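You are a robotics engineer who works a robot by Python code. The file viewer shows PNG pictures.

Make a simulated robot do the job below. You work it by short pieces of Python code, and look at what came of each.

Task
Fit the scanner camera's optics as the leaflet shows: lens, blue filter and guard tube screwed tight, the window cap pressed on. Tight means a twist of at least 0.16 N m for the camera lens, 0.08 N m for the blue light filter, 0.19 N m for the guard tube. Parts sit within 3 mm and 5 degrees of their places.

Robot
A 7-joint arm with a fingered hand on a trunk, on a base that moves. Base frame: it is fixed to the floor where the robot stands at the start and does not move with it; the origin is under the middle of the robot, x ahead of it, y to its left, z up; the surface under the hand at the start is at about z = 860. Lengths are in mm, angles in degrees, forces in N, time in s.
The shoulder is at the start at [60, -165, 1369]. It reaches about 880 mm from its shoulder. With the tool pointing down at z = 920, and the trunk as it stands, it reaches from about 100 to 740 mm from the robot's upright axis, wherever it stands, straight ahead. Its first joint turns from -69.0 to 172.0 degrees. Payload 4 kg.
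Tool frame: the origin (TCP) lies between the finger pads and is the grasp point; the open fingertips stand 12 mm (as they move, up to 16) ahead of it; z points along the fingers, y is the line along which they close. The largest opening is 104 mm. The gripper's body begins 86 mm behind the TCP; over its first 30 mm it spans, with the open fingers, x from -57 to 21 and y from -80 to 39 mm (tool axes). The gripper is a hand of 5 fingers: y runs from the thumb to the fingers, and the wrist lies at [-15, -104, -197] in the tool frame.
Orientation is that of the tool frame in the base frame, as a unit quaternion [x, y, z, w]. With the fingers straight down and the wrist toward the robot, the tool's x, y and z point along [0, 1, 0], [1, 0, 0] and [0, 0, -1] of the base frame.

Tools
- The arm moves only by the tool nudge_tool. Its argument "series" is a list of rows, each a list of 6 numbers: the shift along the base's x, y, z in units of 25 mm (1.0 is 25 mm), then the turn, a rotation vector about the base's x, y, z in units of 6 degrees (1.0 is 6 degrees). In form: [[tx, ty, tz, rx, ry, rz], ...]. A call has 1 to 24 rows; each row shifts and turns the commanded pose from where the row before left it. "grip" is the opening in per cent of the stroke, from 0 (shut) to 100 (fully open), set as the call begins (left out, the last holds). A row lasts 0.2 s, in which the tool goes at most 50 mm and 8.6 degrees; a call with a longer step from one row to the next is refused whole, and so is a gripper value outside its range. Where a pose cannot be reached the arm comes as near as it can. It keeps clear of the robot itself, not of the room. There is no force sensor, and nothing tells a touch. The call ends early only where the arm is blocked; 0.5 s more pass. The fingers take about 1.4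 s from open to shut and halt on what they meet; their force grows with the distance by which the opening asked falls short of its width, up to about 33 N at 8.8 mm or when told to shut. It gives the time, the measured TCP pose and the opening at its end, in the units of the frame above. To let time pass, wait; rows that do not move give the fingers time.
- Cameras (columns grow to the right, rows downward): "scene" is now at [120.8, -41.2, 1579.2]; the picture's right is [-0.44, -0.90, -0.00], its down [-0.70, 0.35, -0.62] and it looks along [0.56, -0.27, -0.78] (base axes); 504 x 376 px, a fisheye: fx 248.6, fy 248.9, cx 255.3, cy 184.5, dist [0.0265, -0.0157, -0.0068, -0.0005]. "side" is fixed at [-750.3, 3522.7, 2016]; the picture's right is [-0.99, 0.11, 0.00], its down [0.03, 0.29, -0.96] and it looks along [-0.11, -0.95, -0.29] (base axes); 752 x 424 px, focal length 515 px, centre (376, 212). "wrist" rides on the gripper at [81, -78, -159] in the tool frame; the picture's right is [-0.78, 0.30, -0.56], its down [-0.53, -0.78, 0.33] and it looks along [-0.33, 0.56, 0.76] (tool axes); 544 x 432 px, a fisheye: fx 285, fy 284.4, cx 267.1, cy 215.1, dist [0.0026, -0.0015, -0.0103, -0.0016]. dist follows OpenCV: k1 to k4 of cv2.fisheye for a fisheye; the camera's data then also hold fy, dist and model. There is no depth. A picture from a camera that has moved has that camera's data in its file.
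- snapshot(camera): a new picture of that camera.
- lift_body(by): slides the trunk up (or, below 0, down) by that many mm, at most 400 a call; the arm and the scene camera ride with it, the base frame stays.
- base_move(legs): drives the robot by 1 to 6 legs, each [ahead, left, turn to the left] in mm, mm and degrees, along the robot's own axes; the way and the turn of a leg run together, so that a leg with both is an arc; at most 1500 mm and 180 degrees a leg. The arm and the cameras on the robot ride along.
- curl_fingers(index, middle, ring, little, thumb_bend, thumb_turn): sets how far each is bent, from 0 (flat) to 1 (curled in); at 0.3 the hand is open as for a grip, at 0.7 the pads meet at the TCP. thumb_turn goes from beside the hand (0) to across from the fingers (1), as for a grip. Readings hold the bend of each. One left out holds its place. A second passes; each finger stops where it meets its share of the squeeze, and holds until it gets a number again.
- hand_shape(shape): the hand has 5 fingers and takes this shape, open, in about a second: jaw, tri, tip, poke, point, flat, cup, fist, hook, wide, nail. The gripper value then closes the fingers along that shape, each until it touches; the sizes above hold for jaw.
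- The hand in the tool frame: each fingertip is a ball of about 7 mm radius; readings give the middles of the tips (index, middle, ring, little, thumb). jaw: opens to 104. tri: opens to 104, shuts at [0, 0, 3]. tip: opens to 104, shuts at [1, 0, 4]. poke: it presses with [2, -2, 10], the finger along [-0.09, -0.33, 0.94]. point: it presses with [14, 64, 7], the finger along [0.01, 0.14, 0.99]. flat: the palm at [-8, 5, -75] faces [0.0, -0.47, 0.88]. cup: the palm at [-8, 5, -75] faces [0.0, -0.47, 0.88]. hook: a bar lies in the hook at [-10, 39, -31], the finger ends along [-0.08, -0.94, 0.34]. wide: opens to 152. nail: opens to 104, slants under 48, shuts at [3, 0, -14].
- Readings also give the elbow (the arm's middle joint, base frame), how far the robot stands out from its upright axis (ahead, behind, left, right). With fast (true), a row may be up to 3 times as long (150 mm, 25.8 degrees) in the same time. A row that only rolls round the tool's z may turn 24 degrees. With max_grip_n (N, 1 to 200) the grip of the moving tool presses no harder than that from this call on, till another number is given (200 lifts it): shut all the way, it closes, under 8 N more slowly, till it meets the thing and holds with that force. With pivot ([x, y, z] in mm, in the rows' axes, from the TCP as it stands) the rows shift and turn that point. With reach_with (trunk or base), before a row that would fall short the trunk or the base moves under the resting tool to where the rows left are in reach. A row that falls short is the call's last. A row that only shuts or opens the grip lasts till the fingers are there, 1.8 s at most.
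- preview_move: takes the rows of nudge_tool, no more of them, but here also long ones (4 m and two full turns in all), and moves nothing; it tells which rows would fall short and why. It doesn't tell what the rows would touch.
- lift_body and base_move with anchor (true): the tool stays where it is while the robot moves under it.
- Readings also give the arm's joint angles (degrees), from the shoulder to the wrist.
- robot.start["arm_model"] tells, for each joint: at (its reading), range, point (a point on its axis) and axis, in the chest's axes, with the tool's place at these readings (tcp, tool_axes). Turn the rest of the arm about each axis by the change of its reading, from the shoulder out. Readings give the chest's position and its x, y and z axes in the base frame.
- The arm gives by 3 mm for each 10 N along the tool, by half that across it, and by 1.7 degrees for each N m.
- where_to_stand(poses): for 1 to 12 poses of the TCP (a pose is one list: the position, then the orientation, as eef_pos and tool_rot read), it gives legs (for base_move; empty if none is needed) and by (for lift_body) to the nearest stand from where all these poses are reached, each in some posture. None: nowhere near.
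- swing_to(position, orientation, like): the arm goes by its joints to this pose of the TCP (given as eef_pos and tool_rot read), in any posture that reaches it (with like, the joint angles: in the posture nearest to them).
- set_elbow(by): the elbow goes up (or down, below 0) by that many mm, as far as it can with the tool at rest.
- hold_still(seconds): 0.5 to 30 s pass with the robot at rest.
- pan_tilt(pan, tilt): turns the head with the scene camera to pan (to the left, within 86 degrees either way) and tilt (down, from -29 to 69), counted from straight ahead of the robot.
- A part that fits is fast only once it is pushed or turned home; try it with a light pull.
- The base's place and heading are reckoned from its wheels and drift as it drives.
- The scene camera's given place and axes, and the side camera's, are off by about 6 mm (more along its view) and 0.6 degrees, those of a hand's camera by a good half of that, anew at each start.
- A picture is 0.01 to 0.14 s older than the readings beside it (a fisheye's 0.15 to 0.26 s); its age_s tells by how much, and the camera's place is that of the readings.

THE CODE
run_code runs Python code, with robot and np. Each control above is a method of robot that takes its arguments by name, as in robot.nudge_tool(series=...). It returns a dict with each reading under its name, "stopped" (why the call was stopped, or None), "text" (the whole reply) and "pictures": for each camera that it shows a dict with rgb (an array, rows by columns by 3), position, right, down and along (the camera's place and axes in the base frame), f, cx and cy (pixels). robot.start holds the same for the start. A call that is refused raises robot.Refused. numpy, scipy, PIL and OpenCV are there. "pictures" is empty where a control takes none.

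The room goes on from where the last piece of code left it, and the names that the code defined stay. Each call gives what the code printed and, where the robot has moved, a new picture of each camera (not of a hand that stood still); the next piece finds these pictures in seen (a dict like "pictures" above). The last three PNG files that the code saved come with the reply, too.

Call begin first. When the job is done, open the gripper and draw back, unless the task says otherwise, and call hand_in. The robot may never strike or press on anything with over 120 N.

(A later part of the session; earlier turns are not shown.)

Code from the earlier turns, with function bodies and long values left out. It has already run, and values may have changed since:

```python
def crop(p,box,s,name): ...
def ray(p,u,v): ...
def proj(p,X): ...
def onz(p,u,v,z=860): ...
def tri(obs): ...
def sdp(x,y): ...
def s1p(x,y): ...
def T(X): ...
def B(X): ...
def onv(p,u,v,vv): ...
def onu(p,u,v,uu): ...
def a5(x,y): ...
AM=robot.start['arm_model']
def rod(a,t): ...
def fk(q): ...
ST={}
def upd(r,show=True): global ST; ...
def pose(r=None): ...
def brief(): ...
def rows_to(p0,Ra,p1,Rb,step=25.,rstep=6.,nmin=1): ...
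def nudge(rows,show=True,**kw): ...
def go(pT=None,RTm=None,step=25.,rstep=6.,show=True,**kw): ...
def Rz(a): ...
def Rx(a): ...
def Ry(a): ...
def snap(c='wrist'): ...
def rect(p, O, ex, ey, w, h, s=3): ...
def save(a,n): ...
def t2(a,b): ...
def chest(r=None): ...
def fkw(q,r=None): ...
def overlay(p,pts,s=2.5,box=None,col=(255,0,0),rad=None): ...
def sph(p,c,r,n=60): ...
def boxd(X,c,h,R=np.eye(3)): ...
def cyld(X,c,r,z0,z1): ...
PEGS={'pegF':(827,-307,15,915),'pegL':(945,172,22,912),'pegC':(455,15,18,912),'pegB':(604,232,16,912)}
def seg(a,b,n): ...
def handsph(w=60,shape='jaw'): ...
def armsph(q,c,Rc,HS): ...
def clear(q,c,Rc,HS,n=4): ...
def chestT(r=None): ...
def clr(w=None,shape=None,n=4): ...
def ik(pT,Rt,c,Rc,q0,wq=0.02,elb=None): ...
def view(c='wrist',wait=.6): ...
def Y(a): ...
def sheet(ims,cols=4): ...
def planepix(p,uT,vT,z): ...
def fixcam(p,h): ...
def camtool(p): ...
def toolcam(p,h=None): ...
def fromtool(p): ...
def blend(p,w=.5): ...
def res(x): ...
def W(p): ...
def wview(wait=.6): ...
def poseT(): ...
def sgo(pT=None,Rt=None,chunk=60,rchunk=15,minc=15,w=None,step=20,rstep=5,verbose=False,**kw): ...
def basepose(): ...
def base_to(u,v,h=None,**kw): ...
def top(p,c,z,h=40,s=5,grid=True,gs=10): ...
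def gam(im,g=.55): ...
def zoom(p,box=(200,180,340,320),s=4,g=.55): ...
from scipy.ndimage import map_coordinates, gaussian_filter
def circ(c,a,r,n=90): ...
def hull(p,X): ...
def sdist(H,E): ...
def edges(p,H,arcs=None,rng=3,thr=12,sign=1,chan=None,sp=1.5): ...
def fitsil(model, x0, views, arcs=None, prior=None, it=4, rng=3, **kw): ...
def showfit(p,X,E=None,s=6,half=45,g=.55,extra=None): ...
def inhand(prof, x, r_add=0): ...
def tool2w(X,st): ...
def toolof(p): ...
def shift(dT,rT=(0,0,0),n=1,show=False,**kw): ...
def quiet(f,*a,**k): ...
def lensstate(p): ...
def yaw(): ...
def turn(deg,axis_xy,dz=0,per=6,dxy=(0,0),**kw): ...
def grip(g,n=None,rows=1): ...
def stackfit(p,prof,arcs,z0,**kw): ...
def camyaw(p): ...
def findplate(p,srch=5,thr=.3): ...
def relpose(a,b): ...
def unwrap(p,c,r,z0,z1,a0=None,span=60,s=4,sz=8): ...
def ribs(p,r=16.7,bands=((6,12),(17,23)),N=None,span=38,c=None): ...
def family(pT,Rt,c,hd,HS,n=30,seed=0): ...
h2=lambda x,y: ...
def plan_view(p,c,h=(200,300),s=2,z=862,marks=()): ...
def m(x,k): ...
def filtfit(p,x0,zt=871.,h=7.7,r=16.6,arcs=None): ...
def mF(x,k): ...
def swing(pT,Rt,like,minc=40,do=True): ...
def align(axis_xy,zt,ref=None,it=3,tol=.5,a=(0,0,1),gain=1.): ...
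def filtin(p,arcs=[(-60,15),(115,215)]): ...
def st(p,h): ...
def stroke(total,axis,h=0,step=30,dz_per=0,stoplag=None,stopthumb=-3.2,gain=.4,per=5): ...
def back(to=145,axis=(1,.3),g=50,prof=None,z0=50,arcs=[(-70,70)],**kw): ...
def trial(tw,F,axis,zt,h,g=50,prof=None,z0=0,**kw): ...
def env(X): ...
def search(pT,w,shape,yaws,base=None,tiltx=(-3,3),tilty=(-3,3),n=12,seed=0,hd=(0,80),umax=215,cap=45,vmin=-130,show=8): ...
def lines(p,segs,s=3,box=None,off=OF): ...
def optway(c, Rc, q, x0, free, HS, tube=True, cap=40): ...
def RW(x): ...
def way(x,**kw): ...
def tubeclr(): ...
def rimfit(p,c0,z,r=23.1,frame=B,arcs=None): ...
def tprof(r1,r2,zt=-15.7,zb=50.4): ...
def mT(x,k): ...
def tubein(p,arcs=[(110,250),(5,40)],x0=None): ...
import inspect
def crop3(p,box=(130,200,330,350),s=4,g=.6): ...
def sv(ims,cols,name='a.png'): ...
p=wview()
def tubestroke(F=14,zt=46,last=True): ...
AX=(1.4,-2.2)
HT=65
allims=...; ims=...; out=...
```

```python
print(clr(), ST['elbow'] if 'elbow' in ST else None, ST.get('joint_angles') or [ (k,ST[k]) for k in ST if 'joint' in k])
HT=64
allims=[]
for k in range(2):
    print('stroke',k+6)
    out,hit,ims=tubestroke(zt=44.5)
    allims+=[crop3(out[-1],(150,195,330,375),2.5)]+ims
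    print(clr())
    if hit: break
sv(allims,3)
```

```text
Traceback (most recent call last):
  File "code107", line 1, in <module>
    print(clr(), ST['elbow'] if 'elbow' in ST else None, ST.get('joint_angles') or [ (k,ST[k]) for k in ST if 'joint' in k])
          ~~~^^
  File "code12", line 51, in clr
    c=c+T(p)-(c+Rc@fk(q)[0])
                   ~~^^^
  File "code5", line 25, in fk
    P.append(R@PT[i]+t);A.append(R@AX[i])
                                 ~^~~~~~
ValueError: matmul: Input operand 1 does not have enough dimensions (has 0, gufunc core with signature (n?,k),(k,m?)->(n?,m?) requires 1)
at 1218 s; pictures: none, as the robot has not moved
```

```python
AX=np.array(AM['axis']);AX/=np.linalg.norm(AX,axis=1)[:,None]
TAX=(1.4,-2.2)
def tubestroke(F=14,zt=46,last=True):
    p=align(TAX,zt,ref=(0,0,0),it=3,tol=.7,gain=.7)
    grip(0,5);grip(0,F,2)
    out,hit=stroke(180,TAX,h=0,stoplag=.9,stopthumb=-3.0,dz_per=-1.)
    ims=[]
    if not hit:
        ims=back(145,TAX,g=70,prof=[(0,21.7)],z0=HT,arcs=[(120,240)])
    return out,hit,ims
print(clr()); print(list(ST.keys()))
```

```text
[('thumb-stack', -10), ('fing-stack', 3), ('thumb-pegC', 89), ('wrist-gL', 118)]
['stopped', 'text', 'time', 'eef_pos', 'tool_rot', 'gripper_width', 'shape', 'bend', 'fingertips', 'joint angles', 'elbow', "joints allow a turn about the tool's z of", 'trunk travel left (down, up)', 'robot x, y, heading', 'stands out', 'chest position', 'chest axes', 'head pan, tilt', 'pictures']
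at 1218 s; pictures: none, as the robot has not moved
```

```python
print(ST['joint angles'],T(ST['elbow']))
HT=64
allims=[]
for k in range(2):
    print('stroke',k+6)
    out,hit,ims=tubestroke(zt=44.5)
    allims+=[crop3(out[-1],(150,195,330,375),2.5)]+ims
    print(clr(),ST['joint angles'])
    if hit: break
sv(allims,3)
```

```text
[60.2, 46.1, -80.5, 81.2, 105.6, -89.1, -114.6] [ 284.69  -78.53 1262.6 ]
stroke 6
  mount [457.62 129.35 926.17  -0.15] n [(1, 0.76), (3, 1.73)] res 0.7 in tool [ 0.57 -2.76 46.03]
  need [ 0.94  0.35 -1.53] tilt [0.15 0.11 0.  ]
  mount [458.04 128.7  926.4   -0.14] n [(1, 0.82), (3, 1.73)] res 0.0 in tool [ 1.38 -2.47 44.48]
  need [ 0.23 -0.14  0.02] tilt [0.16 0.11 0.  ]
  30 yaw  115.1 lag  0.21 skew -1.9 tgt [ 1.2  -2.72 45.16] w 37.8 tips [  9.6  25.3   4.   -7.2  24.2   4.4  -0.7 -32.    2.7] 
  60 yaw   85.0 lag  0.15 skew -1.1 tgt [ 1.68 -2.54 44.66] w 38.2 tips [  8.3  25.1   4.3  -7.2  24.2   4.4  -0.5 -32.    3.6] 
  90 yaw   55.1 lag  0.25 skew -1.5 tgt [ 1.28 -2.49 44.44] w 38.3 tips [  8.5  24.7   3.9  -7.2  24.2   4.4  -0.9 -32.1   3. ] 
 120 yaw   24.7 lag -0.18 skew -0.2 tgt [ 1.37 -1.99 44.87] w 38.2 tips [  8.5  24.7   3.9  -8.2  24.9   3.5   0.  -30.6   2.9] 
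 150 yaw   -5.1 lag  0.03 skew -0.5 tgt [ 1.61 -1.68 44.88] w 38.3 tips [  9.1  26.4   4.1  -8.2  24.9   3.5   0.  -30.6   2.9] 
 180 yaw  -35.2 lag -0.03 skew  0.4 tgt [ 2.15 -1.63 44.99] w 38.3 tips [  9.1  26.4   4.1  -8.2  24.9   3.5   0.9 -30.7   3.2] 
height [np.float64(63.41), np.float64(63.79)]
[('thumb-stack', -8), ('fing-stack', 3), ('thumb-pegC', 90), ('wrist-gL', 117)] [61.5, 46.3, -82.4, 81.3, 106.8, -88.3, -115.0]
stroke 7
  mount [458.54 128.34 926.63  -0.22] n [(1, 0.78), (3, 1.77)] res 0.7 in tool [ 2.21 -2.76 45.37]
  need [-0.   -0.98 -0.87] tilt [-0.09  0.14  0.  ]
  mount [457.52 128.67 926.51  -0.31] n [(1, 0.73), (3, 1.65)] res 0.4 in tool [ 0.76 -2.24 45.1 ]
  need [ 0.4   0.5  -0.59] tilt [-0.07  0.13  0.  ]
  30 yaw  115.1 lag  0.17 skew  0.2 tgt [ 1.43 -2.64 44.7 ] w 38.6 tips [  8.2  25.8   3.6  -7.8  25.1   3.7   0.4 -32.    2.6] 
  60 yaw   85.1 lag  0.17 skew  0.8 tgt [ 0.67 -2.64 44.53] w 38.7 tips [  8.2  25.8   3.6  -9.   23.7   3.4   0.4 -32.    2.6] 
  90 yaw   55.1 lag  0.15 skew -0.7 tgt [ 0.8  -2.49 44.11] w 38.8 tips [  8.2  25.8   3.6  -9.   23.7   3.4  -1.1 -31.5   3.4] 
 120 yaw   24.8 lag -0.07 skew  1.5 tgt [ 1.55 -2.32 44.59] w 39.3 tips [  8.9  25.    4.5  -9.   23.7   3.4   1.5 -32.6   2.9] 
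 150 yaw   -5.0 lag  0.06 skew  0.4 tgt [ 1.44 -2.05 44.  ] w 39.1 tips [  8.9  25.    4.5  -9.1  25.2   4.1   0.3 -30.6   3.5] 
 180 yaw  -34.7 lag  0.35 skew -0.2 tgt [ 1.26 -2.12 44.44] w 39.1 tips [  8.9  25.    4.5  -9.1  25.2   4.1  -0.3 -31.3   2.5] 
height [np.float64(63.01), np.float64(63.08)]
[('thumb-stack', -7), ('fing-stack', 1), ('thumb-pegC', 89), ('wrist-gL', 115)] [62.7, 46.0, -84.7, 80.6, 107.7, -87.2, -115.5]
at 1271 s; pictures: scene, wrist, side, a.png
```

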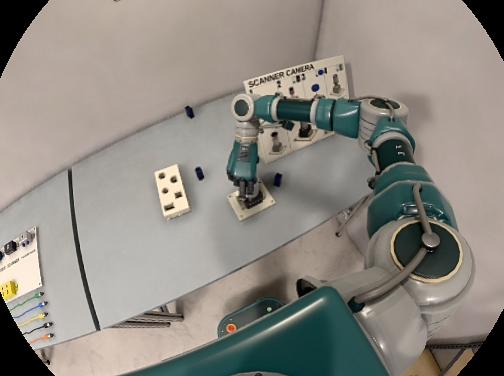

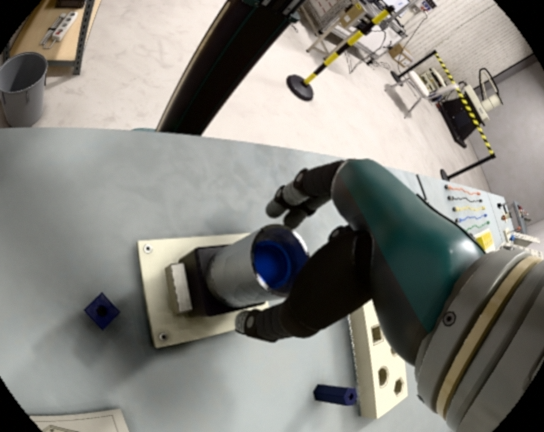

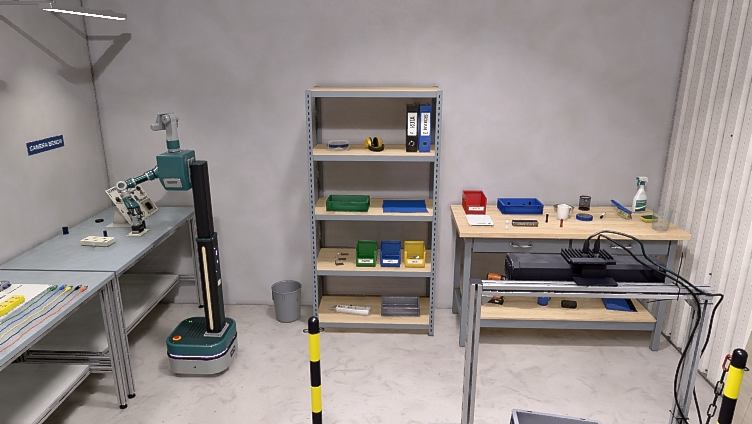

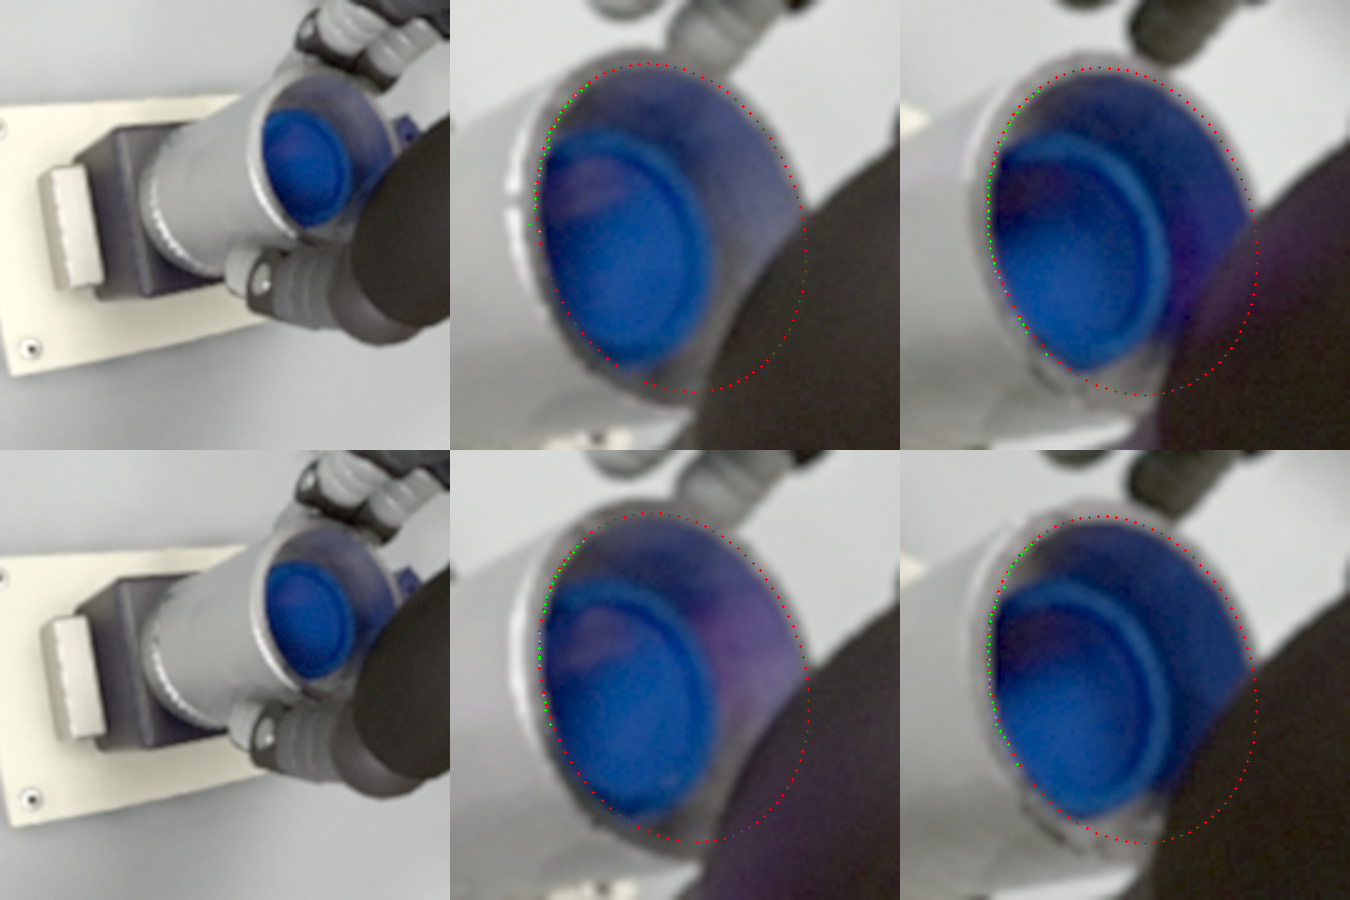

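```python
HT=62.7
allims=[]
for k in range(2):
    print('stroke',k+8)
    out,hit,ims=tubestroke(zt=43.5)
    allims+=[crop3(out[-1],(150,195,330,375),2.5)]+ims
    print(clr(),ST['joint angles'])
    if hit: break
sv(allims,3)
```

```text
stroke 8
  mount [458.73 128.33 926.28  -0.15] n [(1, 0.86), (3, 1.84)] res 0.4 in tool [ 1.51 -2.66 43.75]
  need [ 0.31 -0.36 -0.25] tilt [0.04 0.06 0.  ]
  30 yaw  114.8 lag -0.01 skew -0.7 tgt [ 0.98 -2.96 44.35] w 39.2 tips [  8.8  24.3   3.7  -9.1  24.1   2.5  -0.8 -33.6   3.3] 
  60 yaw   85.1 lag  0.28 skew -0.1 tgt [ 1.39 -2.97 43.97] w 39.4 tips [  8.8  24.3   3.7  -9.1  24.1   2.5  -0.2 -32.5   2.7] 
  90 yaw   55.3 lag  0.47 skew  0.2 tgt [ 1.53 -2.43 44.07] w 39.4 tips [  8.6  24.8   3.6  -9.1  24.1   2.5   0.  -32.    2.6] 
 120 yaw   24.8 lag -0.04 skew  0.4 tgt [ 1.72 -2.13 44.46] w 38.9 tips [  8.6  24.8   3.6  -9.3  24.5   4.3   0.  -32.    2.6] 
 150 yaw   -5.0 lag  0.19 skew  0.4 tgt [ 1.66 -2.09 44.49] w 38.2 tips [  8.6  24.8   3.6  -9.3  24.5   4.3   0.  -32.    2.6] 
 180 yaw  -34.6 lag  0.53 skew -3.5 tgt [ 1.09 -2.57 43.89] w 38.2 tips [  9.9  24.9   4.7  -7.9  23.3   3.9  -2.5 -32.    2.8] 
[('thumb-stack', -19), ('fing-stack', -19), ('fing-pegC', 80), ('thumb-pegC', 111)] [36.4, 52.2, -68.8, 120.4, 15.1, -91.0, 98.8]
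at 1288 s; pictures: scene, wrist, side, a.png
```

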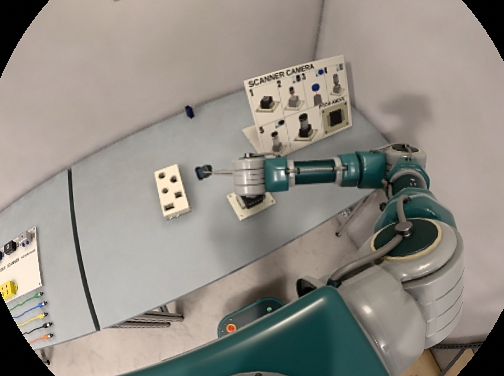

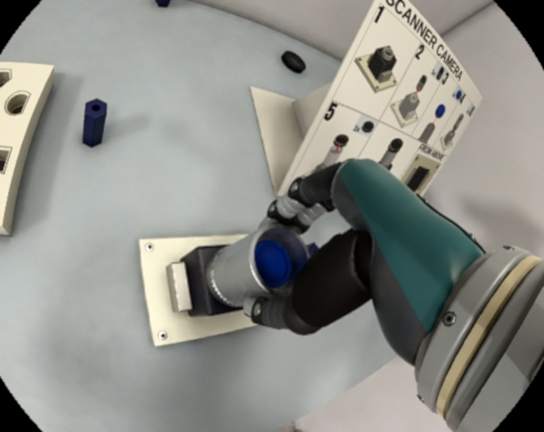

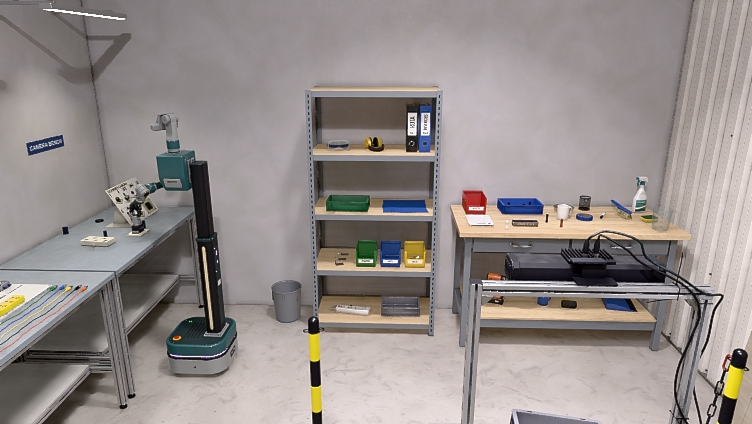

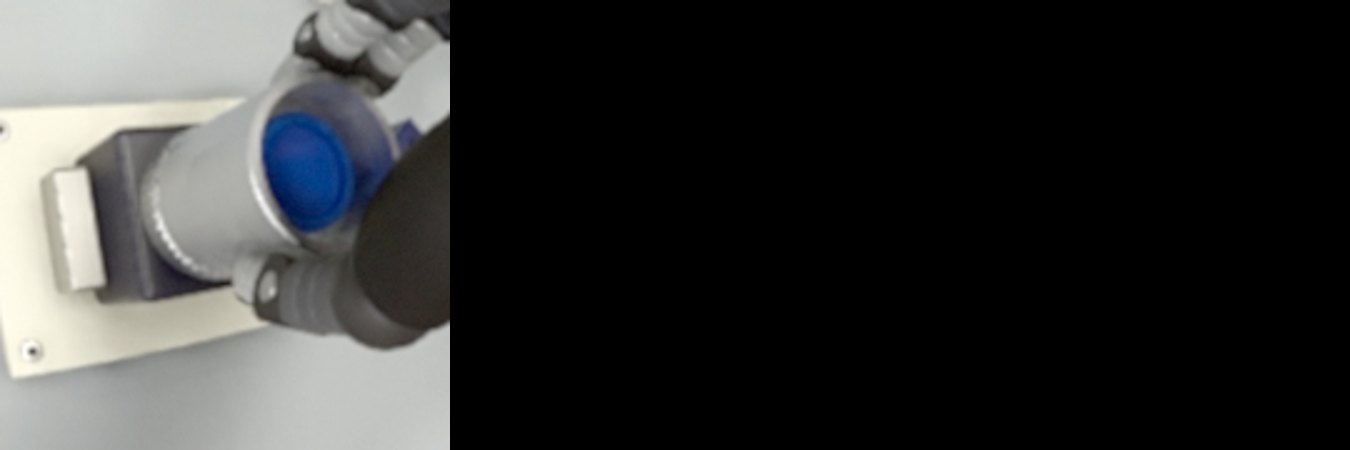

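```python
a=wview(.7);grip(70);b=wview(.7);x=relpose(a,b);print('twist',-x[5]/1.7)
turn(90,TAX,per=8)
q0=wview()
a,b=trial(16,20,TAX,43.5,0,g=70)
q1=wview()
sv([crop3(q,(150,195,330,375),2.5) for q in (q0,a,b,q1)],2)
```

```text
rel (tool axes) shift [-0.11 -1.58 -0.46] rot(bench axes) [ 0.07  0.23 -0.46] n 84 med 0.03 sd yaw 0.011
twist 0.27149923518762314
trial 16 20 tgt [-0.26 -2.78 43.22] tips [  9.5  24.4  -9.8  24.1  -2.1 -32.6]
  rel (tool axes) shift [-0.19 -0.38 -0.2 ] rot(bench axes) [ 0.02 -0.02 -0.55] n 59 med 0.06 sd yaw 0.014
   twist about 0.32 N m
at 1304 s; pictures: scene, wrist, side, a.png
```

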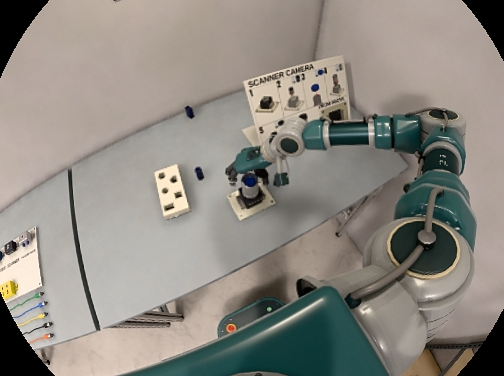

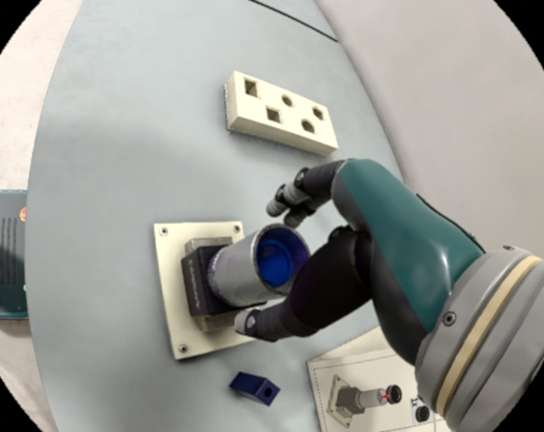

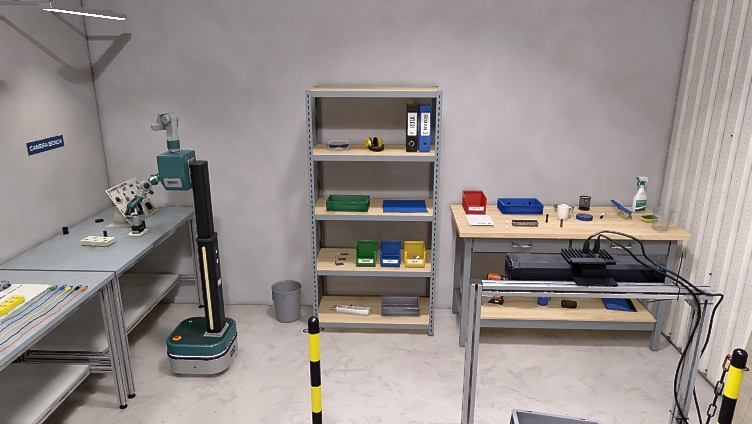

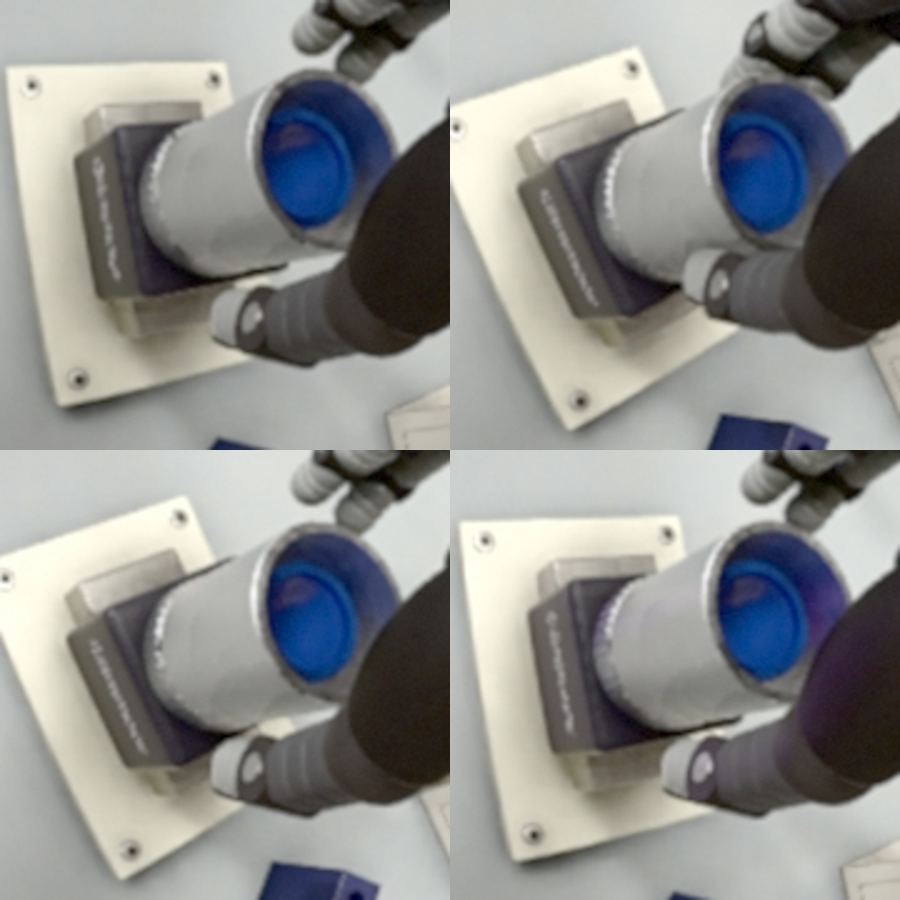

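```python
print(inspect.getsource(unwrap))
a2,b2=trial(18,20,TAX,43.5,0,g=70)
q2=wview()
ims=[]
for q in (q0,q1,q2):
    m=quiet(findplate,q)
    u=unwrap(q,m[:3],24.2,-5,64,span=60,s=4,sz=7)
    ims.append(u if isinstance(u,np.ndarray) else u[0])
print([i.shape for i in ims],[i.dtype for i in ims])
def enh(i):
    g=i.astype(float).mean(2) if i.ndim==3 else i.astype(float)
    h=g-gaussian_filter(g,14);return np.repeat(np.clip(128+h*9,0,255).astype(np.uint8)[...,None],3,2)
sv([enh(i) for i in ims]+[np.clip(i,0,255).astype(np.uint8) for i in ims],3)
```

```text
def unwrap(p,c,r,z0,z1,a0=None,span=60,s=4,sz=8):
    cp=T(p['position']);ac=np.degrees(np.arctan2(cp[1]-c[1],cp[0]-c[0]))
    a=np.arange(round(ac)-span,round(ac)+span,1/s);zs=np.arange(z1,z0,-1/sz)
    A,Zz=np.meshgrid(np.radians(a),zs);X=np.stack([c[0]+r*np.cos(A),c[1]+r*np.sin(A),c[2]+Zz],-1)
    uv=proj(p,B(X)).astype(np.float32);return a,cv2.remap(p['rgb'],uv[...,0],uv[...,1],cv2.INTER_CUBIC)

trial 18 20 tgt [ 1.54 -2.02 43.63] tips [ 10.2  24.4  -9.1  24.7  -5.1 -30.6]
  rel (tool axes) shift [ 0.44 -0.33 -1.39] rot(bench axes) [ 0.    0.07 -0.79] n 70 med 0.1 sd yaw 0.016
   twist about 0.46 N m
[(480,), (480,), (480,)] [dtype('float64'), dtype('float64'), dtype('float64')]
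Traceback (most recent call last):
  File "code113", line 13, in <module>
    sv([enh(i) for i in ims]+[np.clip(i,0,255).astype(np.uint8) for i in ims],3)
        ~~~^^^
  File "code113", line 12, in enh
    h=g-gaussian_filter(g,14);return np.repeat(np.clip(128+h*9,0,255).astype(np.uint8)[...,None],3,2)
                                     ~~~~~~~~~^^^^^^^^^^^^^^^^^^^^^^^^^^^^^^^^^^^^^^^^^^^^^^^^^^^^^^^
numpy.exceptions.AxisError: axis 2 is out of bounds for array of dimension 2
at 1316 s; pictures: scene, wrist, side
```

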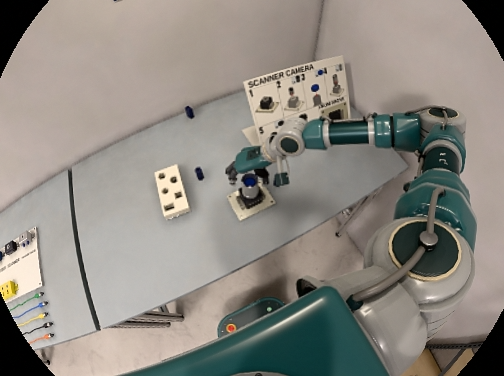

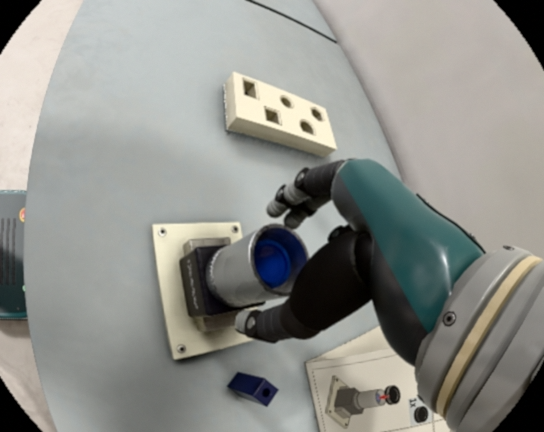

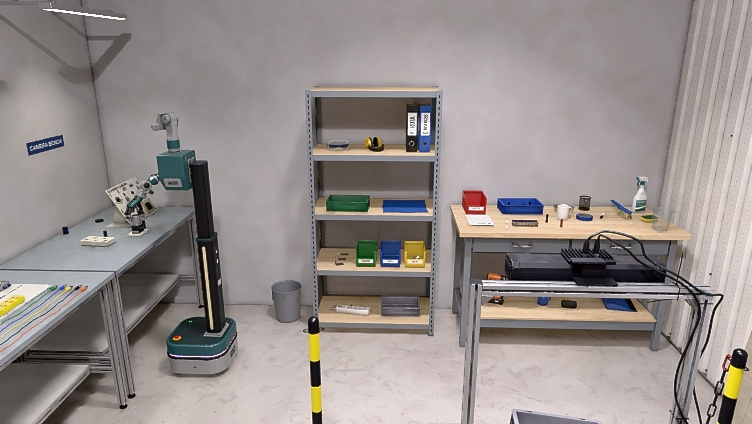

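```python
ims=[]
for q in (q0,q1,q2):
    m=quiet(findplate,q)
    a_,u=unwrap(q,m[:3],24.2,-5,64,span=60,s=4,sz=7);print(a_[0]);ims.append(u)
    stackfit(q,[(0,21.7)],[(120,240)],62.5)
def enh(i):
    g=i.astype(float).mean(2)
    h=g-gaussian_filter(g,14);return np.repeat(np.clip(128+h*9,0,255).astype(np.uint8)[...,None],3,2)
sv([enh(i) for i in ims]+ims,3)
```

```text
-231.0
fit [62.91  0.01 -0.03] n [19] med|r| 0.49
-231.0
fit [62.43  0.01 -0.03] n [24] med|r| 0.2
-230.0
fit [62.46  0.01 -0.06] n [24] med|r| 0.23
at 1316 s; pictures: a.png
```

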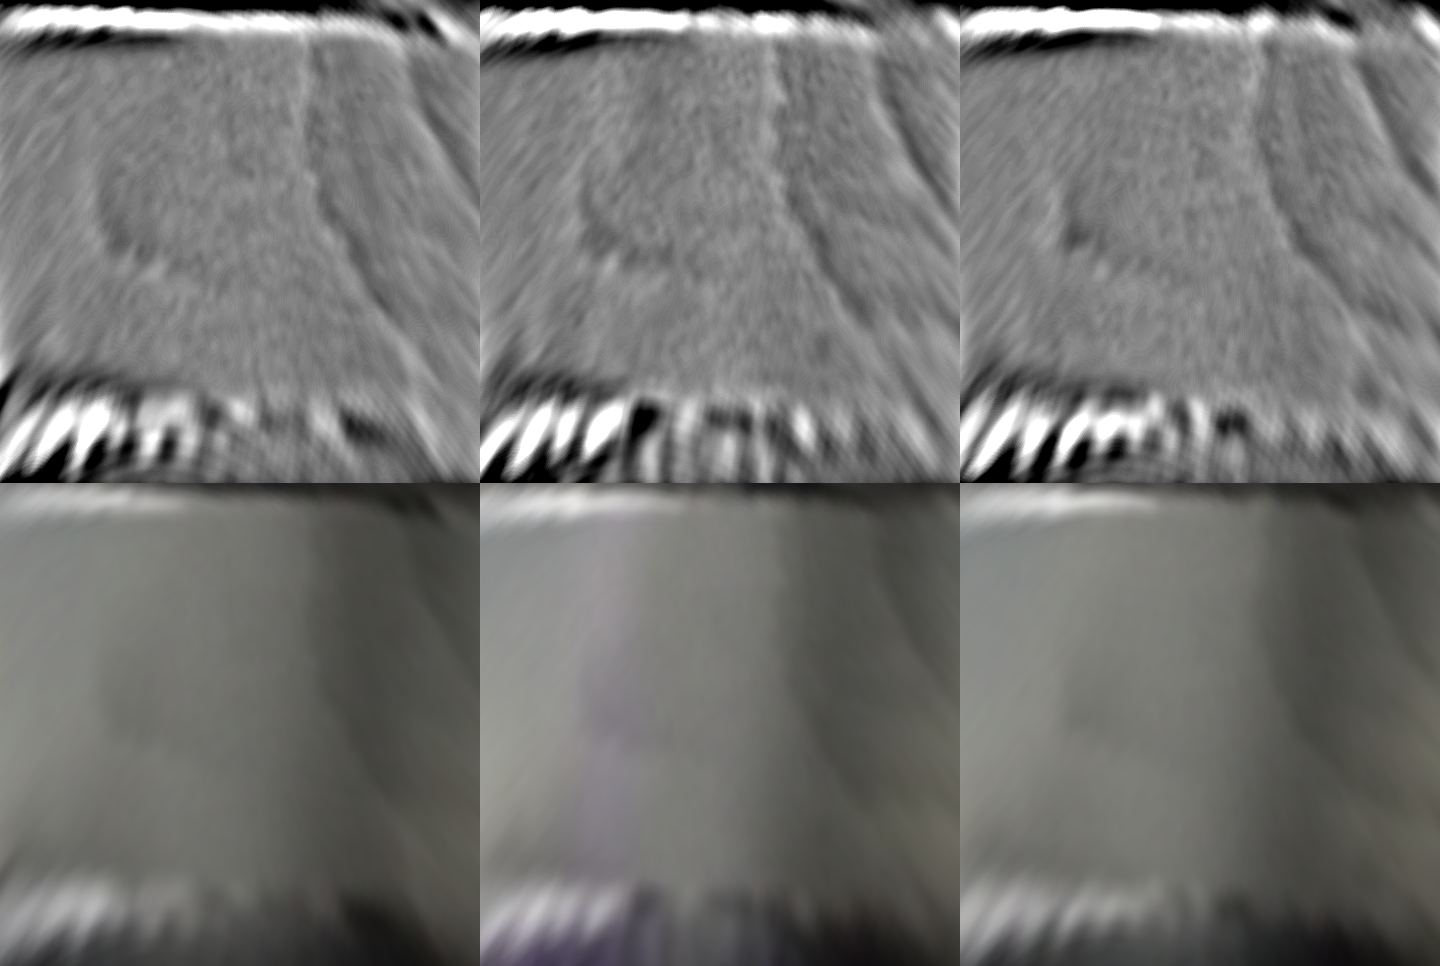

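```python
PEGS['stack']=(458,129,38,1002)
grip(76)
shift([0,0,70],n=7)
sgo([480,110,1120],Y(0),chunk=90,rchunk=30)
L1=wview()
sgo([480,100,1230],Y(-10),chunk=130,rchunk=30)
L2=wview()
upd(robot.pan_tilt(pan=-35,tilt=48),False)
L3=view('scene')
save(zoom(L1,(260,0,544,260),4,.8),'a.png')
save(zoom(L3,(180,80,400,280),5,.8),'b.png')
```

```text
t 1321.5 stop None | tcpT [ 480.46  110.32 1119.6 ] zT [0.0, 0.0, -1.0] yT [1.0, 0.004, 0.0] w 78.0 q [70.1, 71.5, -80.1, 129.8, 46.2, -68.7, 64.6] elbT [ 187.98 -160.87 1338.7 ] chestz 1378.5 base [60.3, 316.7, -9.5]
   clr [('thumb-stack', 106), ('fing-stack', 110), ('fing-gL', 158), ('fing-leaf', 163)]
t 1323.9 stop None | tcpT [ 478.88   98.53 1228.3 ] zT [-0.003, 0.003, -1.0] yT [0.985, -0.175, -0.003] w 78.0 q [83.1, 70.3, -72.0, 131.0, 61.2, -86.7, 68.2] elbT [ 197.35 -154.83 1368.3 ] chestz 1378.9 base [60.3, 316.7, -9.5]
   clr [('fing-gL', 206), ('thumb-stack', 214), ('fing-leaf', 217), ('fing-stack', 217)]
at 1326 s; pictures: scene, wrist, side, a.png, b.png
```

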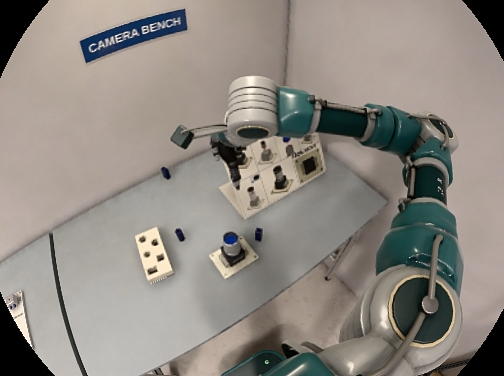

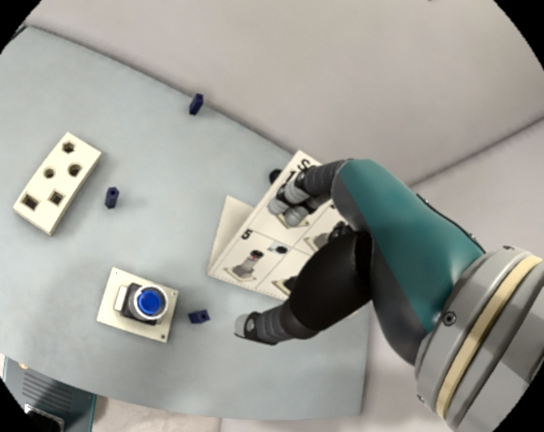

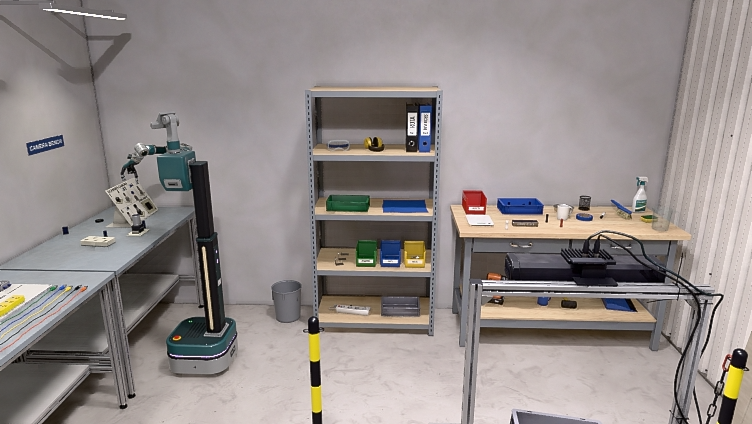

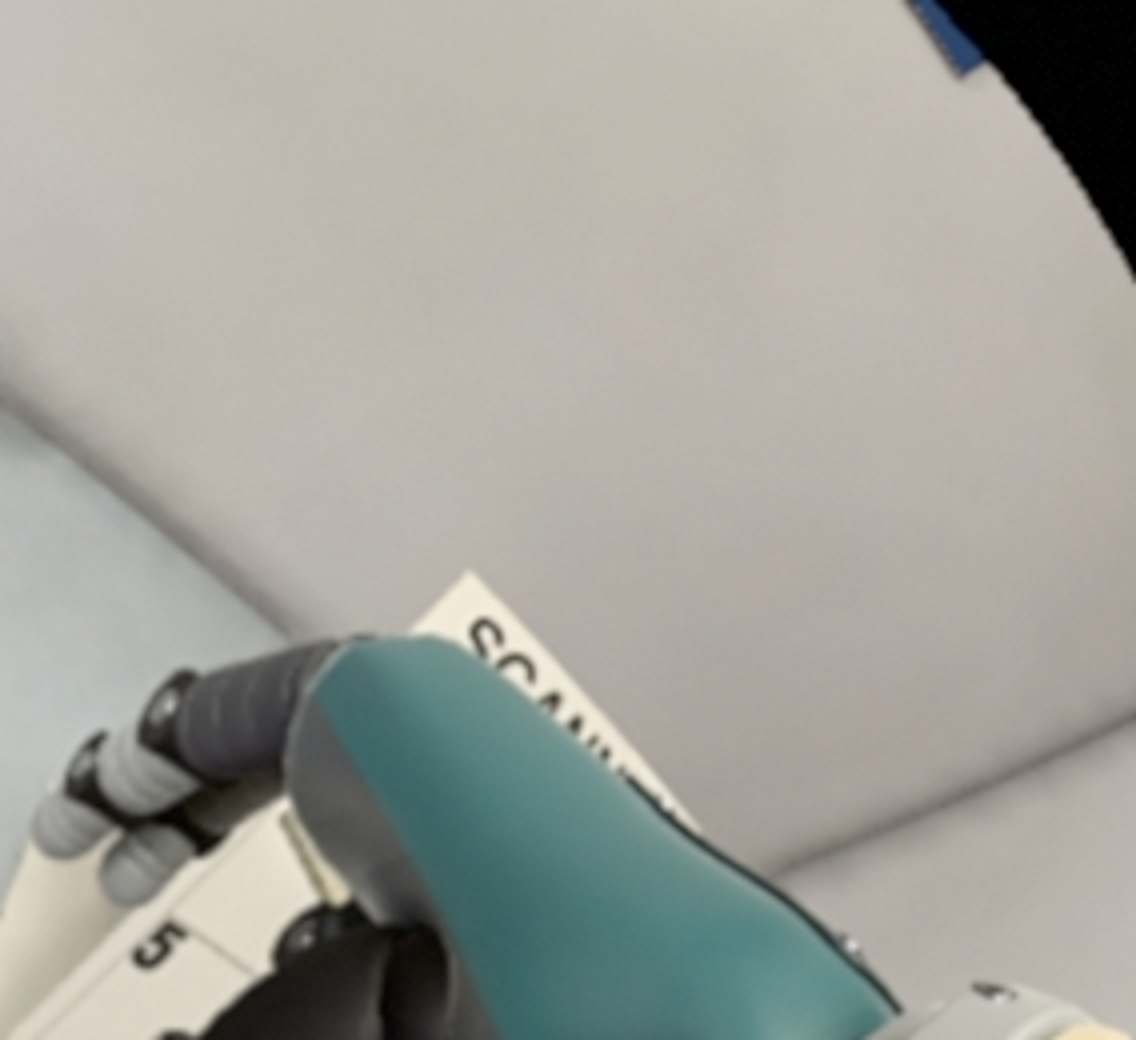

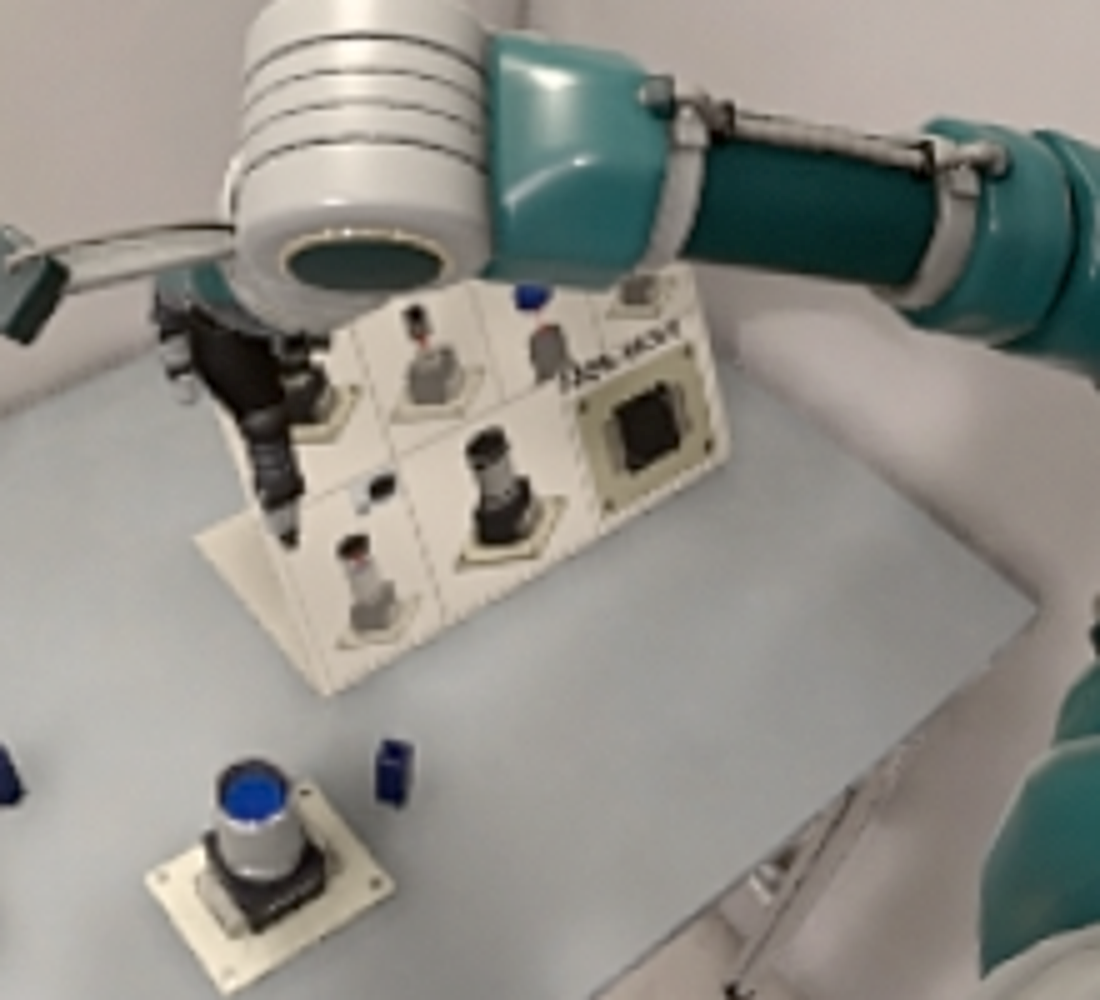

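```python
ok=sgo([470,-60,1150],Y(-60),chunk=80,rchunk=20,minc=40)
if ok: ok=sgo([490,-150,1010],Y(-70),chunk=60,rchunk=20,minc=40)
L1=wview()
n=np.array([715-563,0,1120-860.]);n/=np.linalg.norm(n)
im=rect(L1,[563+n[0]*160,20,860+n[2]*160],[0,-1,0],list(-n),300,160,4.5)
save(gam(im,.7),'a.png')
```

```text
t 1330.3 stop None | tcpT [ 471.57  -58.55 1146.3 ] zT [-0.004, -0.001, -1.0] yT [0.498, -0.867, -0.001] w 78.0 q [71.5, 77.6, -75.5, 121.0, 48.3, -96.9, 100.6] elbT [ 157.71 -173.06 1352.5 ] chestz 1379.5 base [60.3, 316.7, -9.5]
   clr [('thumb-stack', 170), ('fing-leaf', 186), ('fing-gL', 188), ('fing-gR', 207)]
t 1333.7 stop None | tcpT [ 492.44 -150.72 1009.6 ] zT [0.0, 0.0, -1.0] yT [0.338, -0.941, 0.0] w 78.0 q [60.5, 74.0, -84.0, 98.9, 40.0, -77.3, 107.7] elbT [ 162.71 -163.05 1325.7 ] chestz 1379.9 base [60.3, 316.7, -9.5]
   clr [('fing-leaf', 105), ('fing-gL', 108), ('fing-gR', 118), ('thumb-pegC', 133)]
at 1334 s; pictures: scene, wrist, side, a.png
```

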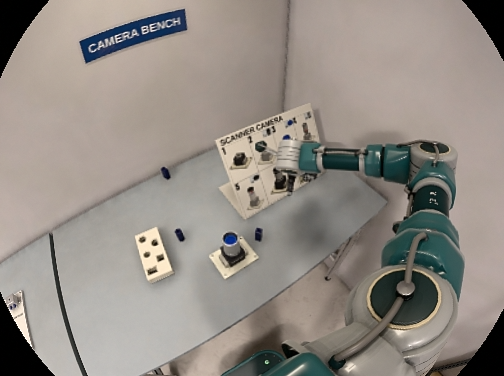

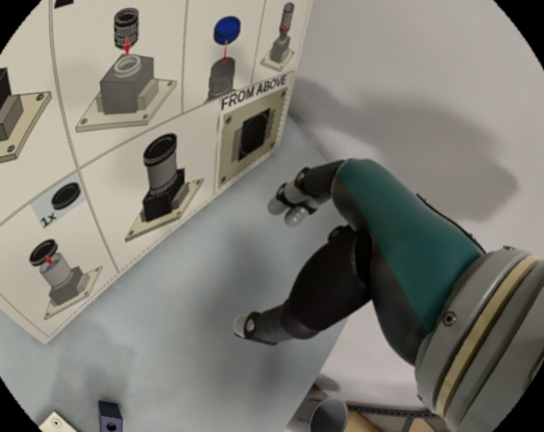

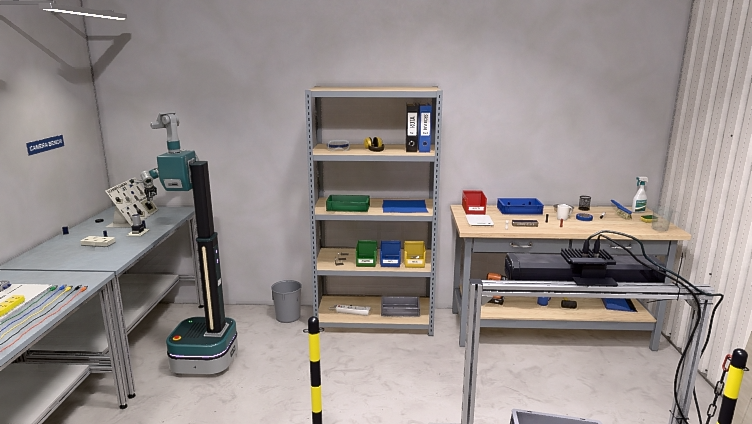

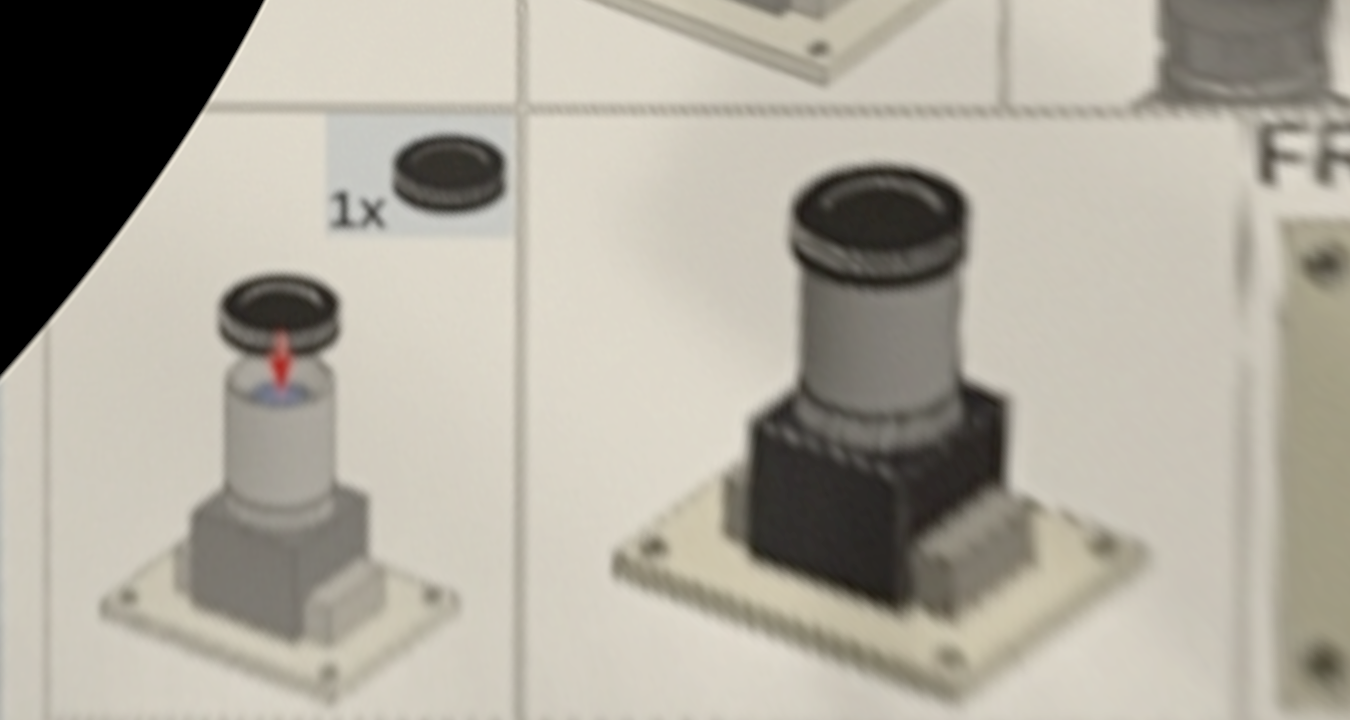

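```python
sgo([470,-60,1200],Y(-55),chunk=80,rchunk=20,minc=40)
sgo([560,-30,1260],Y(-30),chunk=80,rchunk=20,minc=40)
HS=handsph(76,'tri')
for vb in (60,150,240):
    for cz in (1290,1370):
        c=np.array([188,vb,cz])+Rz(75)@[0,-6,0]
        for yw in (-64,-90):
            o=family([870,-110,875],Y(yw),c,75,HS,n=10)
            if o:
                o.sort(key=lambda t:-t[3][1]);print(vb,cz,yw,o[0][1].round(),o[0][2].round(),clear(o[0][1],c,Rz(75),HS,4))
            else: print(vb,cz,yw,None)
```

```text
t 1338.0 stop None | tcpT [ 470.64  -59.1  1199.5 ] zT [-0.003, 0.001, -1.0] yT [0.575, -0.818, -0.002] w 78.0 q [74.3, 79.3, -69.3, 122.0, 52.9, -99.0, 91.5] elbT [ 146.91 -171.94 1362.5 ] chestz 1379.9 base [60.3, 316.7, -9.5]
   clr [('fing-leaf', 210), ('fing-gL', 212), ('thumb-stack', 216), ('fing-gR', 219)]
t 1340.3 stop None | tcpT [ 561.16  -30.39 1263.5 ] zT [-0.001, 0.002, -1.0] yT [0.869, -0.495, -0.002] w 78.0 q [83.3, 69.4, -67.8, 107.1, 58.6, -89.5, 62.0] elbT [ 202.47 -153.92 1378.2 ] chestz 1383.4 base [60.3, 316.7, -9.5]
   clr [('fing-gL', 157), ('fing-leaf', 166), ('fing-gR', 214), ('thumb-leaf', 226)]
60 1290 -64 [-28. 108. -69.  87. -96.  22. -31.] [ 693.   36. 1365.] [('fore-leaf', 27), ('wrist-leaf', 52), ('fore-gL', 54), ('wrist-gL', 55)]
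60 1290 -90 [-44. 107. -55.  76. -53.  35. -49.] [ 699.   55. 1346.] [('cam-back', 10), ('fore-leaf', 56), ('fing-foot', 68), ('fore-gL', 72)]
60 1370 -64 [ -35.   94.  -54.   75. -104.   29.  -30.] [ 696.    0. 1370.] [('fore-leaf', 28), ('wrist-leaf', 52), ('fore-gL', 55), ('wrist-gL', 55)]
60 1370 -90 [  65.   89. -147.   64.  -76.   45.  -39.] [ 694.   -4. 1349.] [('cam-back', 10), ('fore-leaf', 55), ('fing-foot', 68), ('fore-gL', 73)]
150 1290 -64 [-59. 106. -62.  80. -31.   1. -86.] [ 702.  146. 1322.] [('fore-leaf', 26), ('fore-gL', 55), ('cam-back', 57), ('wrist-leaf', 61)]
150 1290 -90 [-66. 105. -54.  70. -16.  25. -80.] [ 703.  146. 1310.] [('cam-back', 10), ('fore-leaf', 57), ('fing-foot', 68), ('fing-gL', 77)]
150 1370 -64 [  45.   90. -147.   68.  -97.   16.  -35.] [ 690.   72. 1354.] [('fore-leaf', 26), ('fore-gL', 52), ('wrist-leaf', 53), ('wrist-gL', 55)]
150 1370 -90 [  43.   85. -147.   57.  -46.   31.  -60.] [ 694.   92. 1331.] [('cam-back', 10), ('fore-leaf', 54), ('fing-foot', 68), ('fore-gL', 68)]
240 1290 -64 [  -4.   95. -117.   68. -159.   -4.   32.] [ 690.  160. 1306.] [('fore-leaf', 23), ('wrist-leaf', 52), ('fore-gL', 53), ('cam-back', 57)]
240 1290 -90 [-47.  93. -74.  58. -11.  27. -92.] [ 693.  169. 1286.] [('cam-back', 10), ('fore-leaf', 55), ('fing-foot', 68), ('fing-gL', 77)]
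240 1370 -64 [  -5.   82. -118.   54. -164.   -5.   44.] [ 682.  154. 1306.] [('fore-leaf', 21), ('fore-gL', 51), ('wrist-leaf', 54), ('cam-back', 57)]
240 1370 -90 [  11.   75. -147.   41.   13.   30.  -99.] [ 679.  174. 1270.] [('cam-back', 10), ('fore-leaf', 51), ('fing-foot', 68), ('fore-gL', 76)]
at 1340 s; pictures: scene, wrist, side
```

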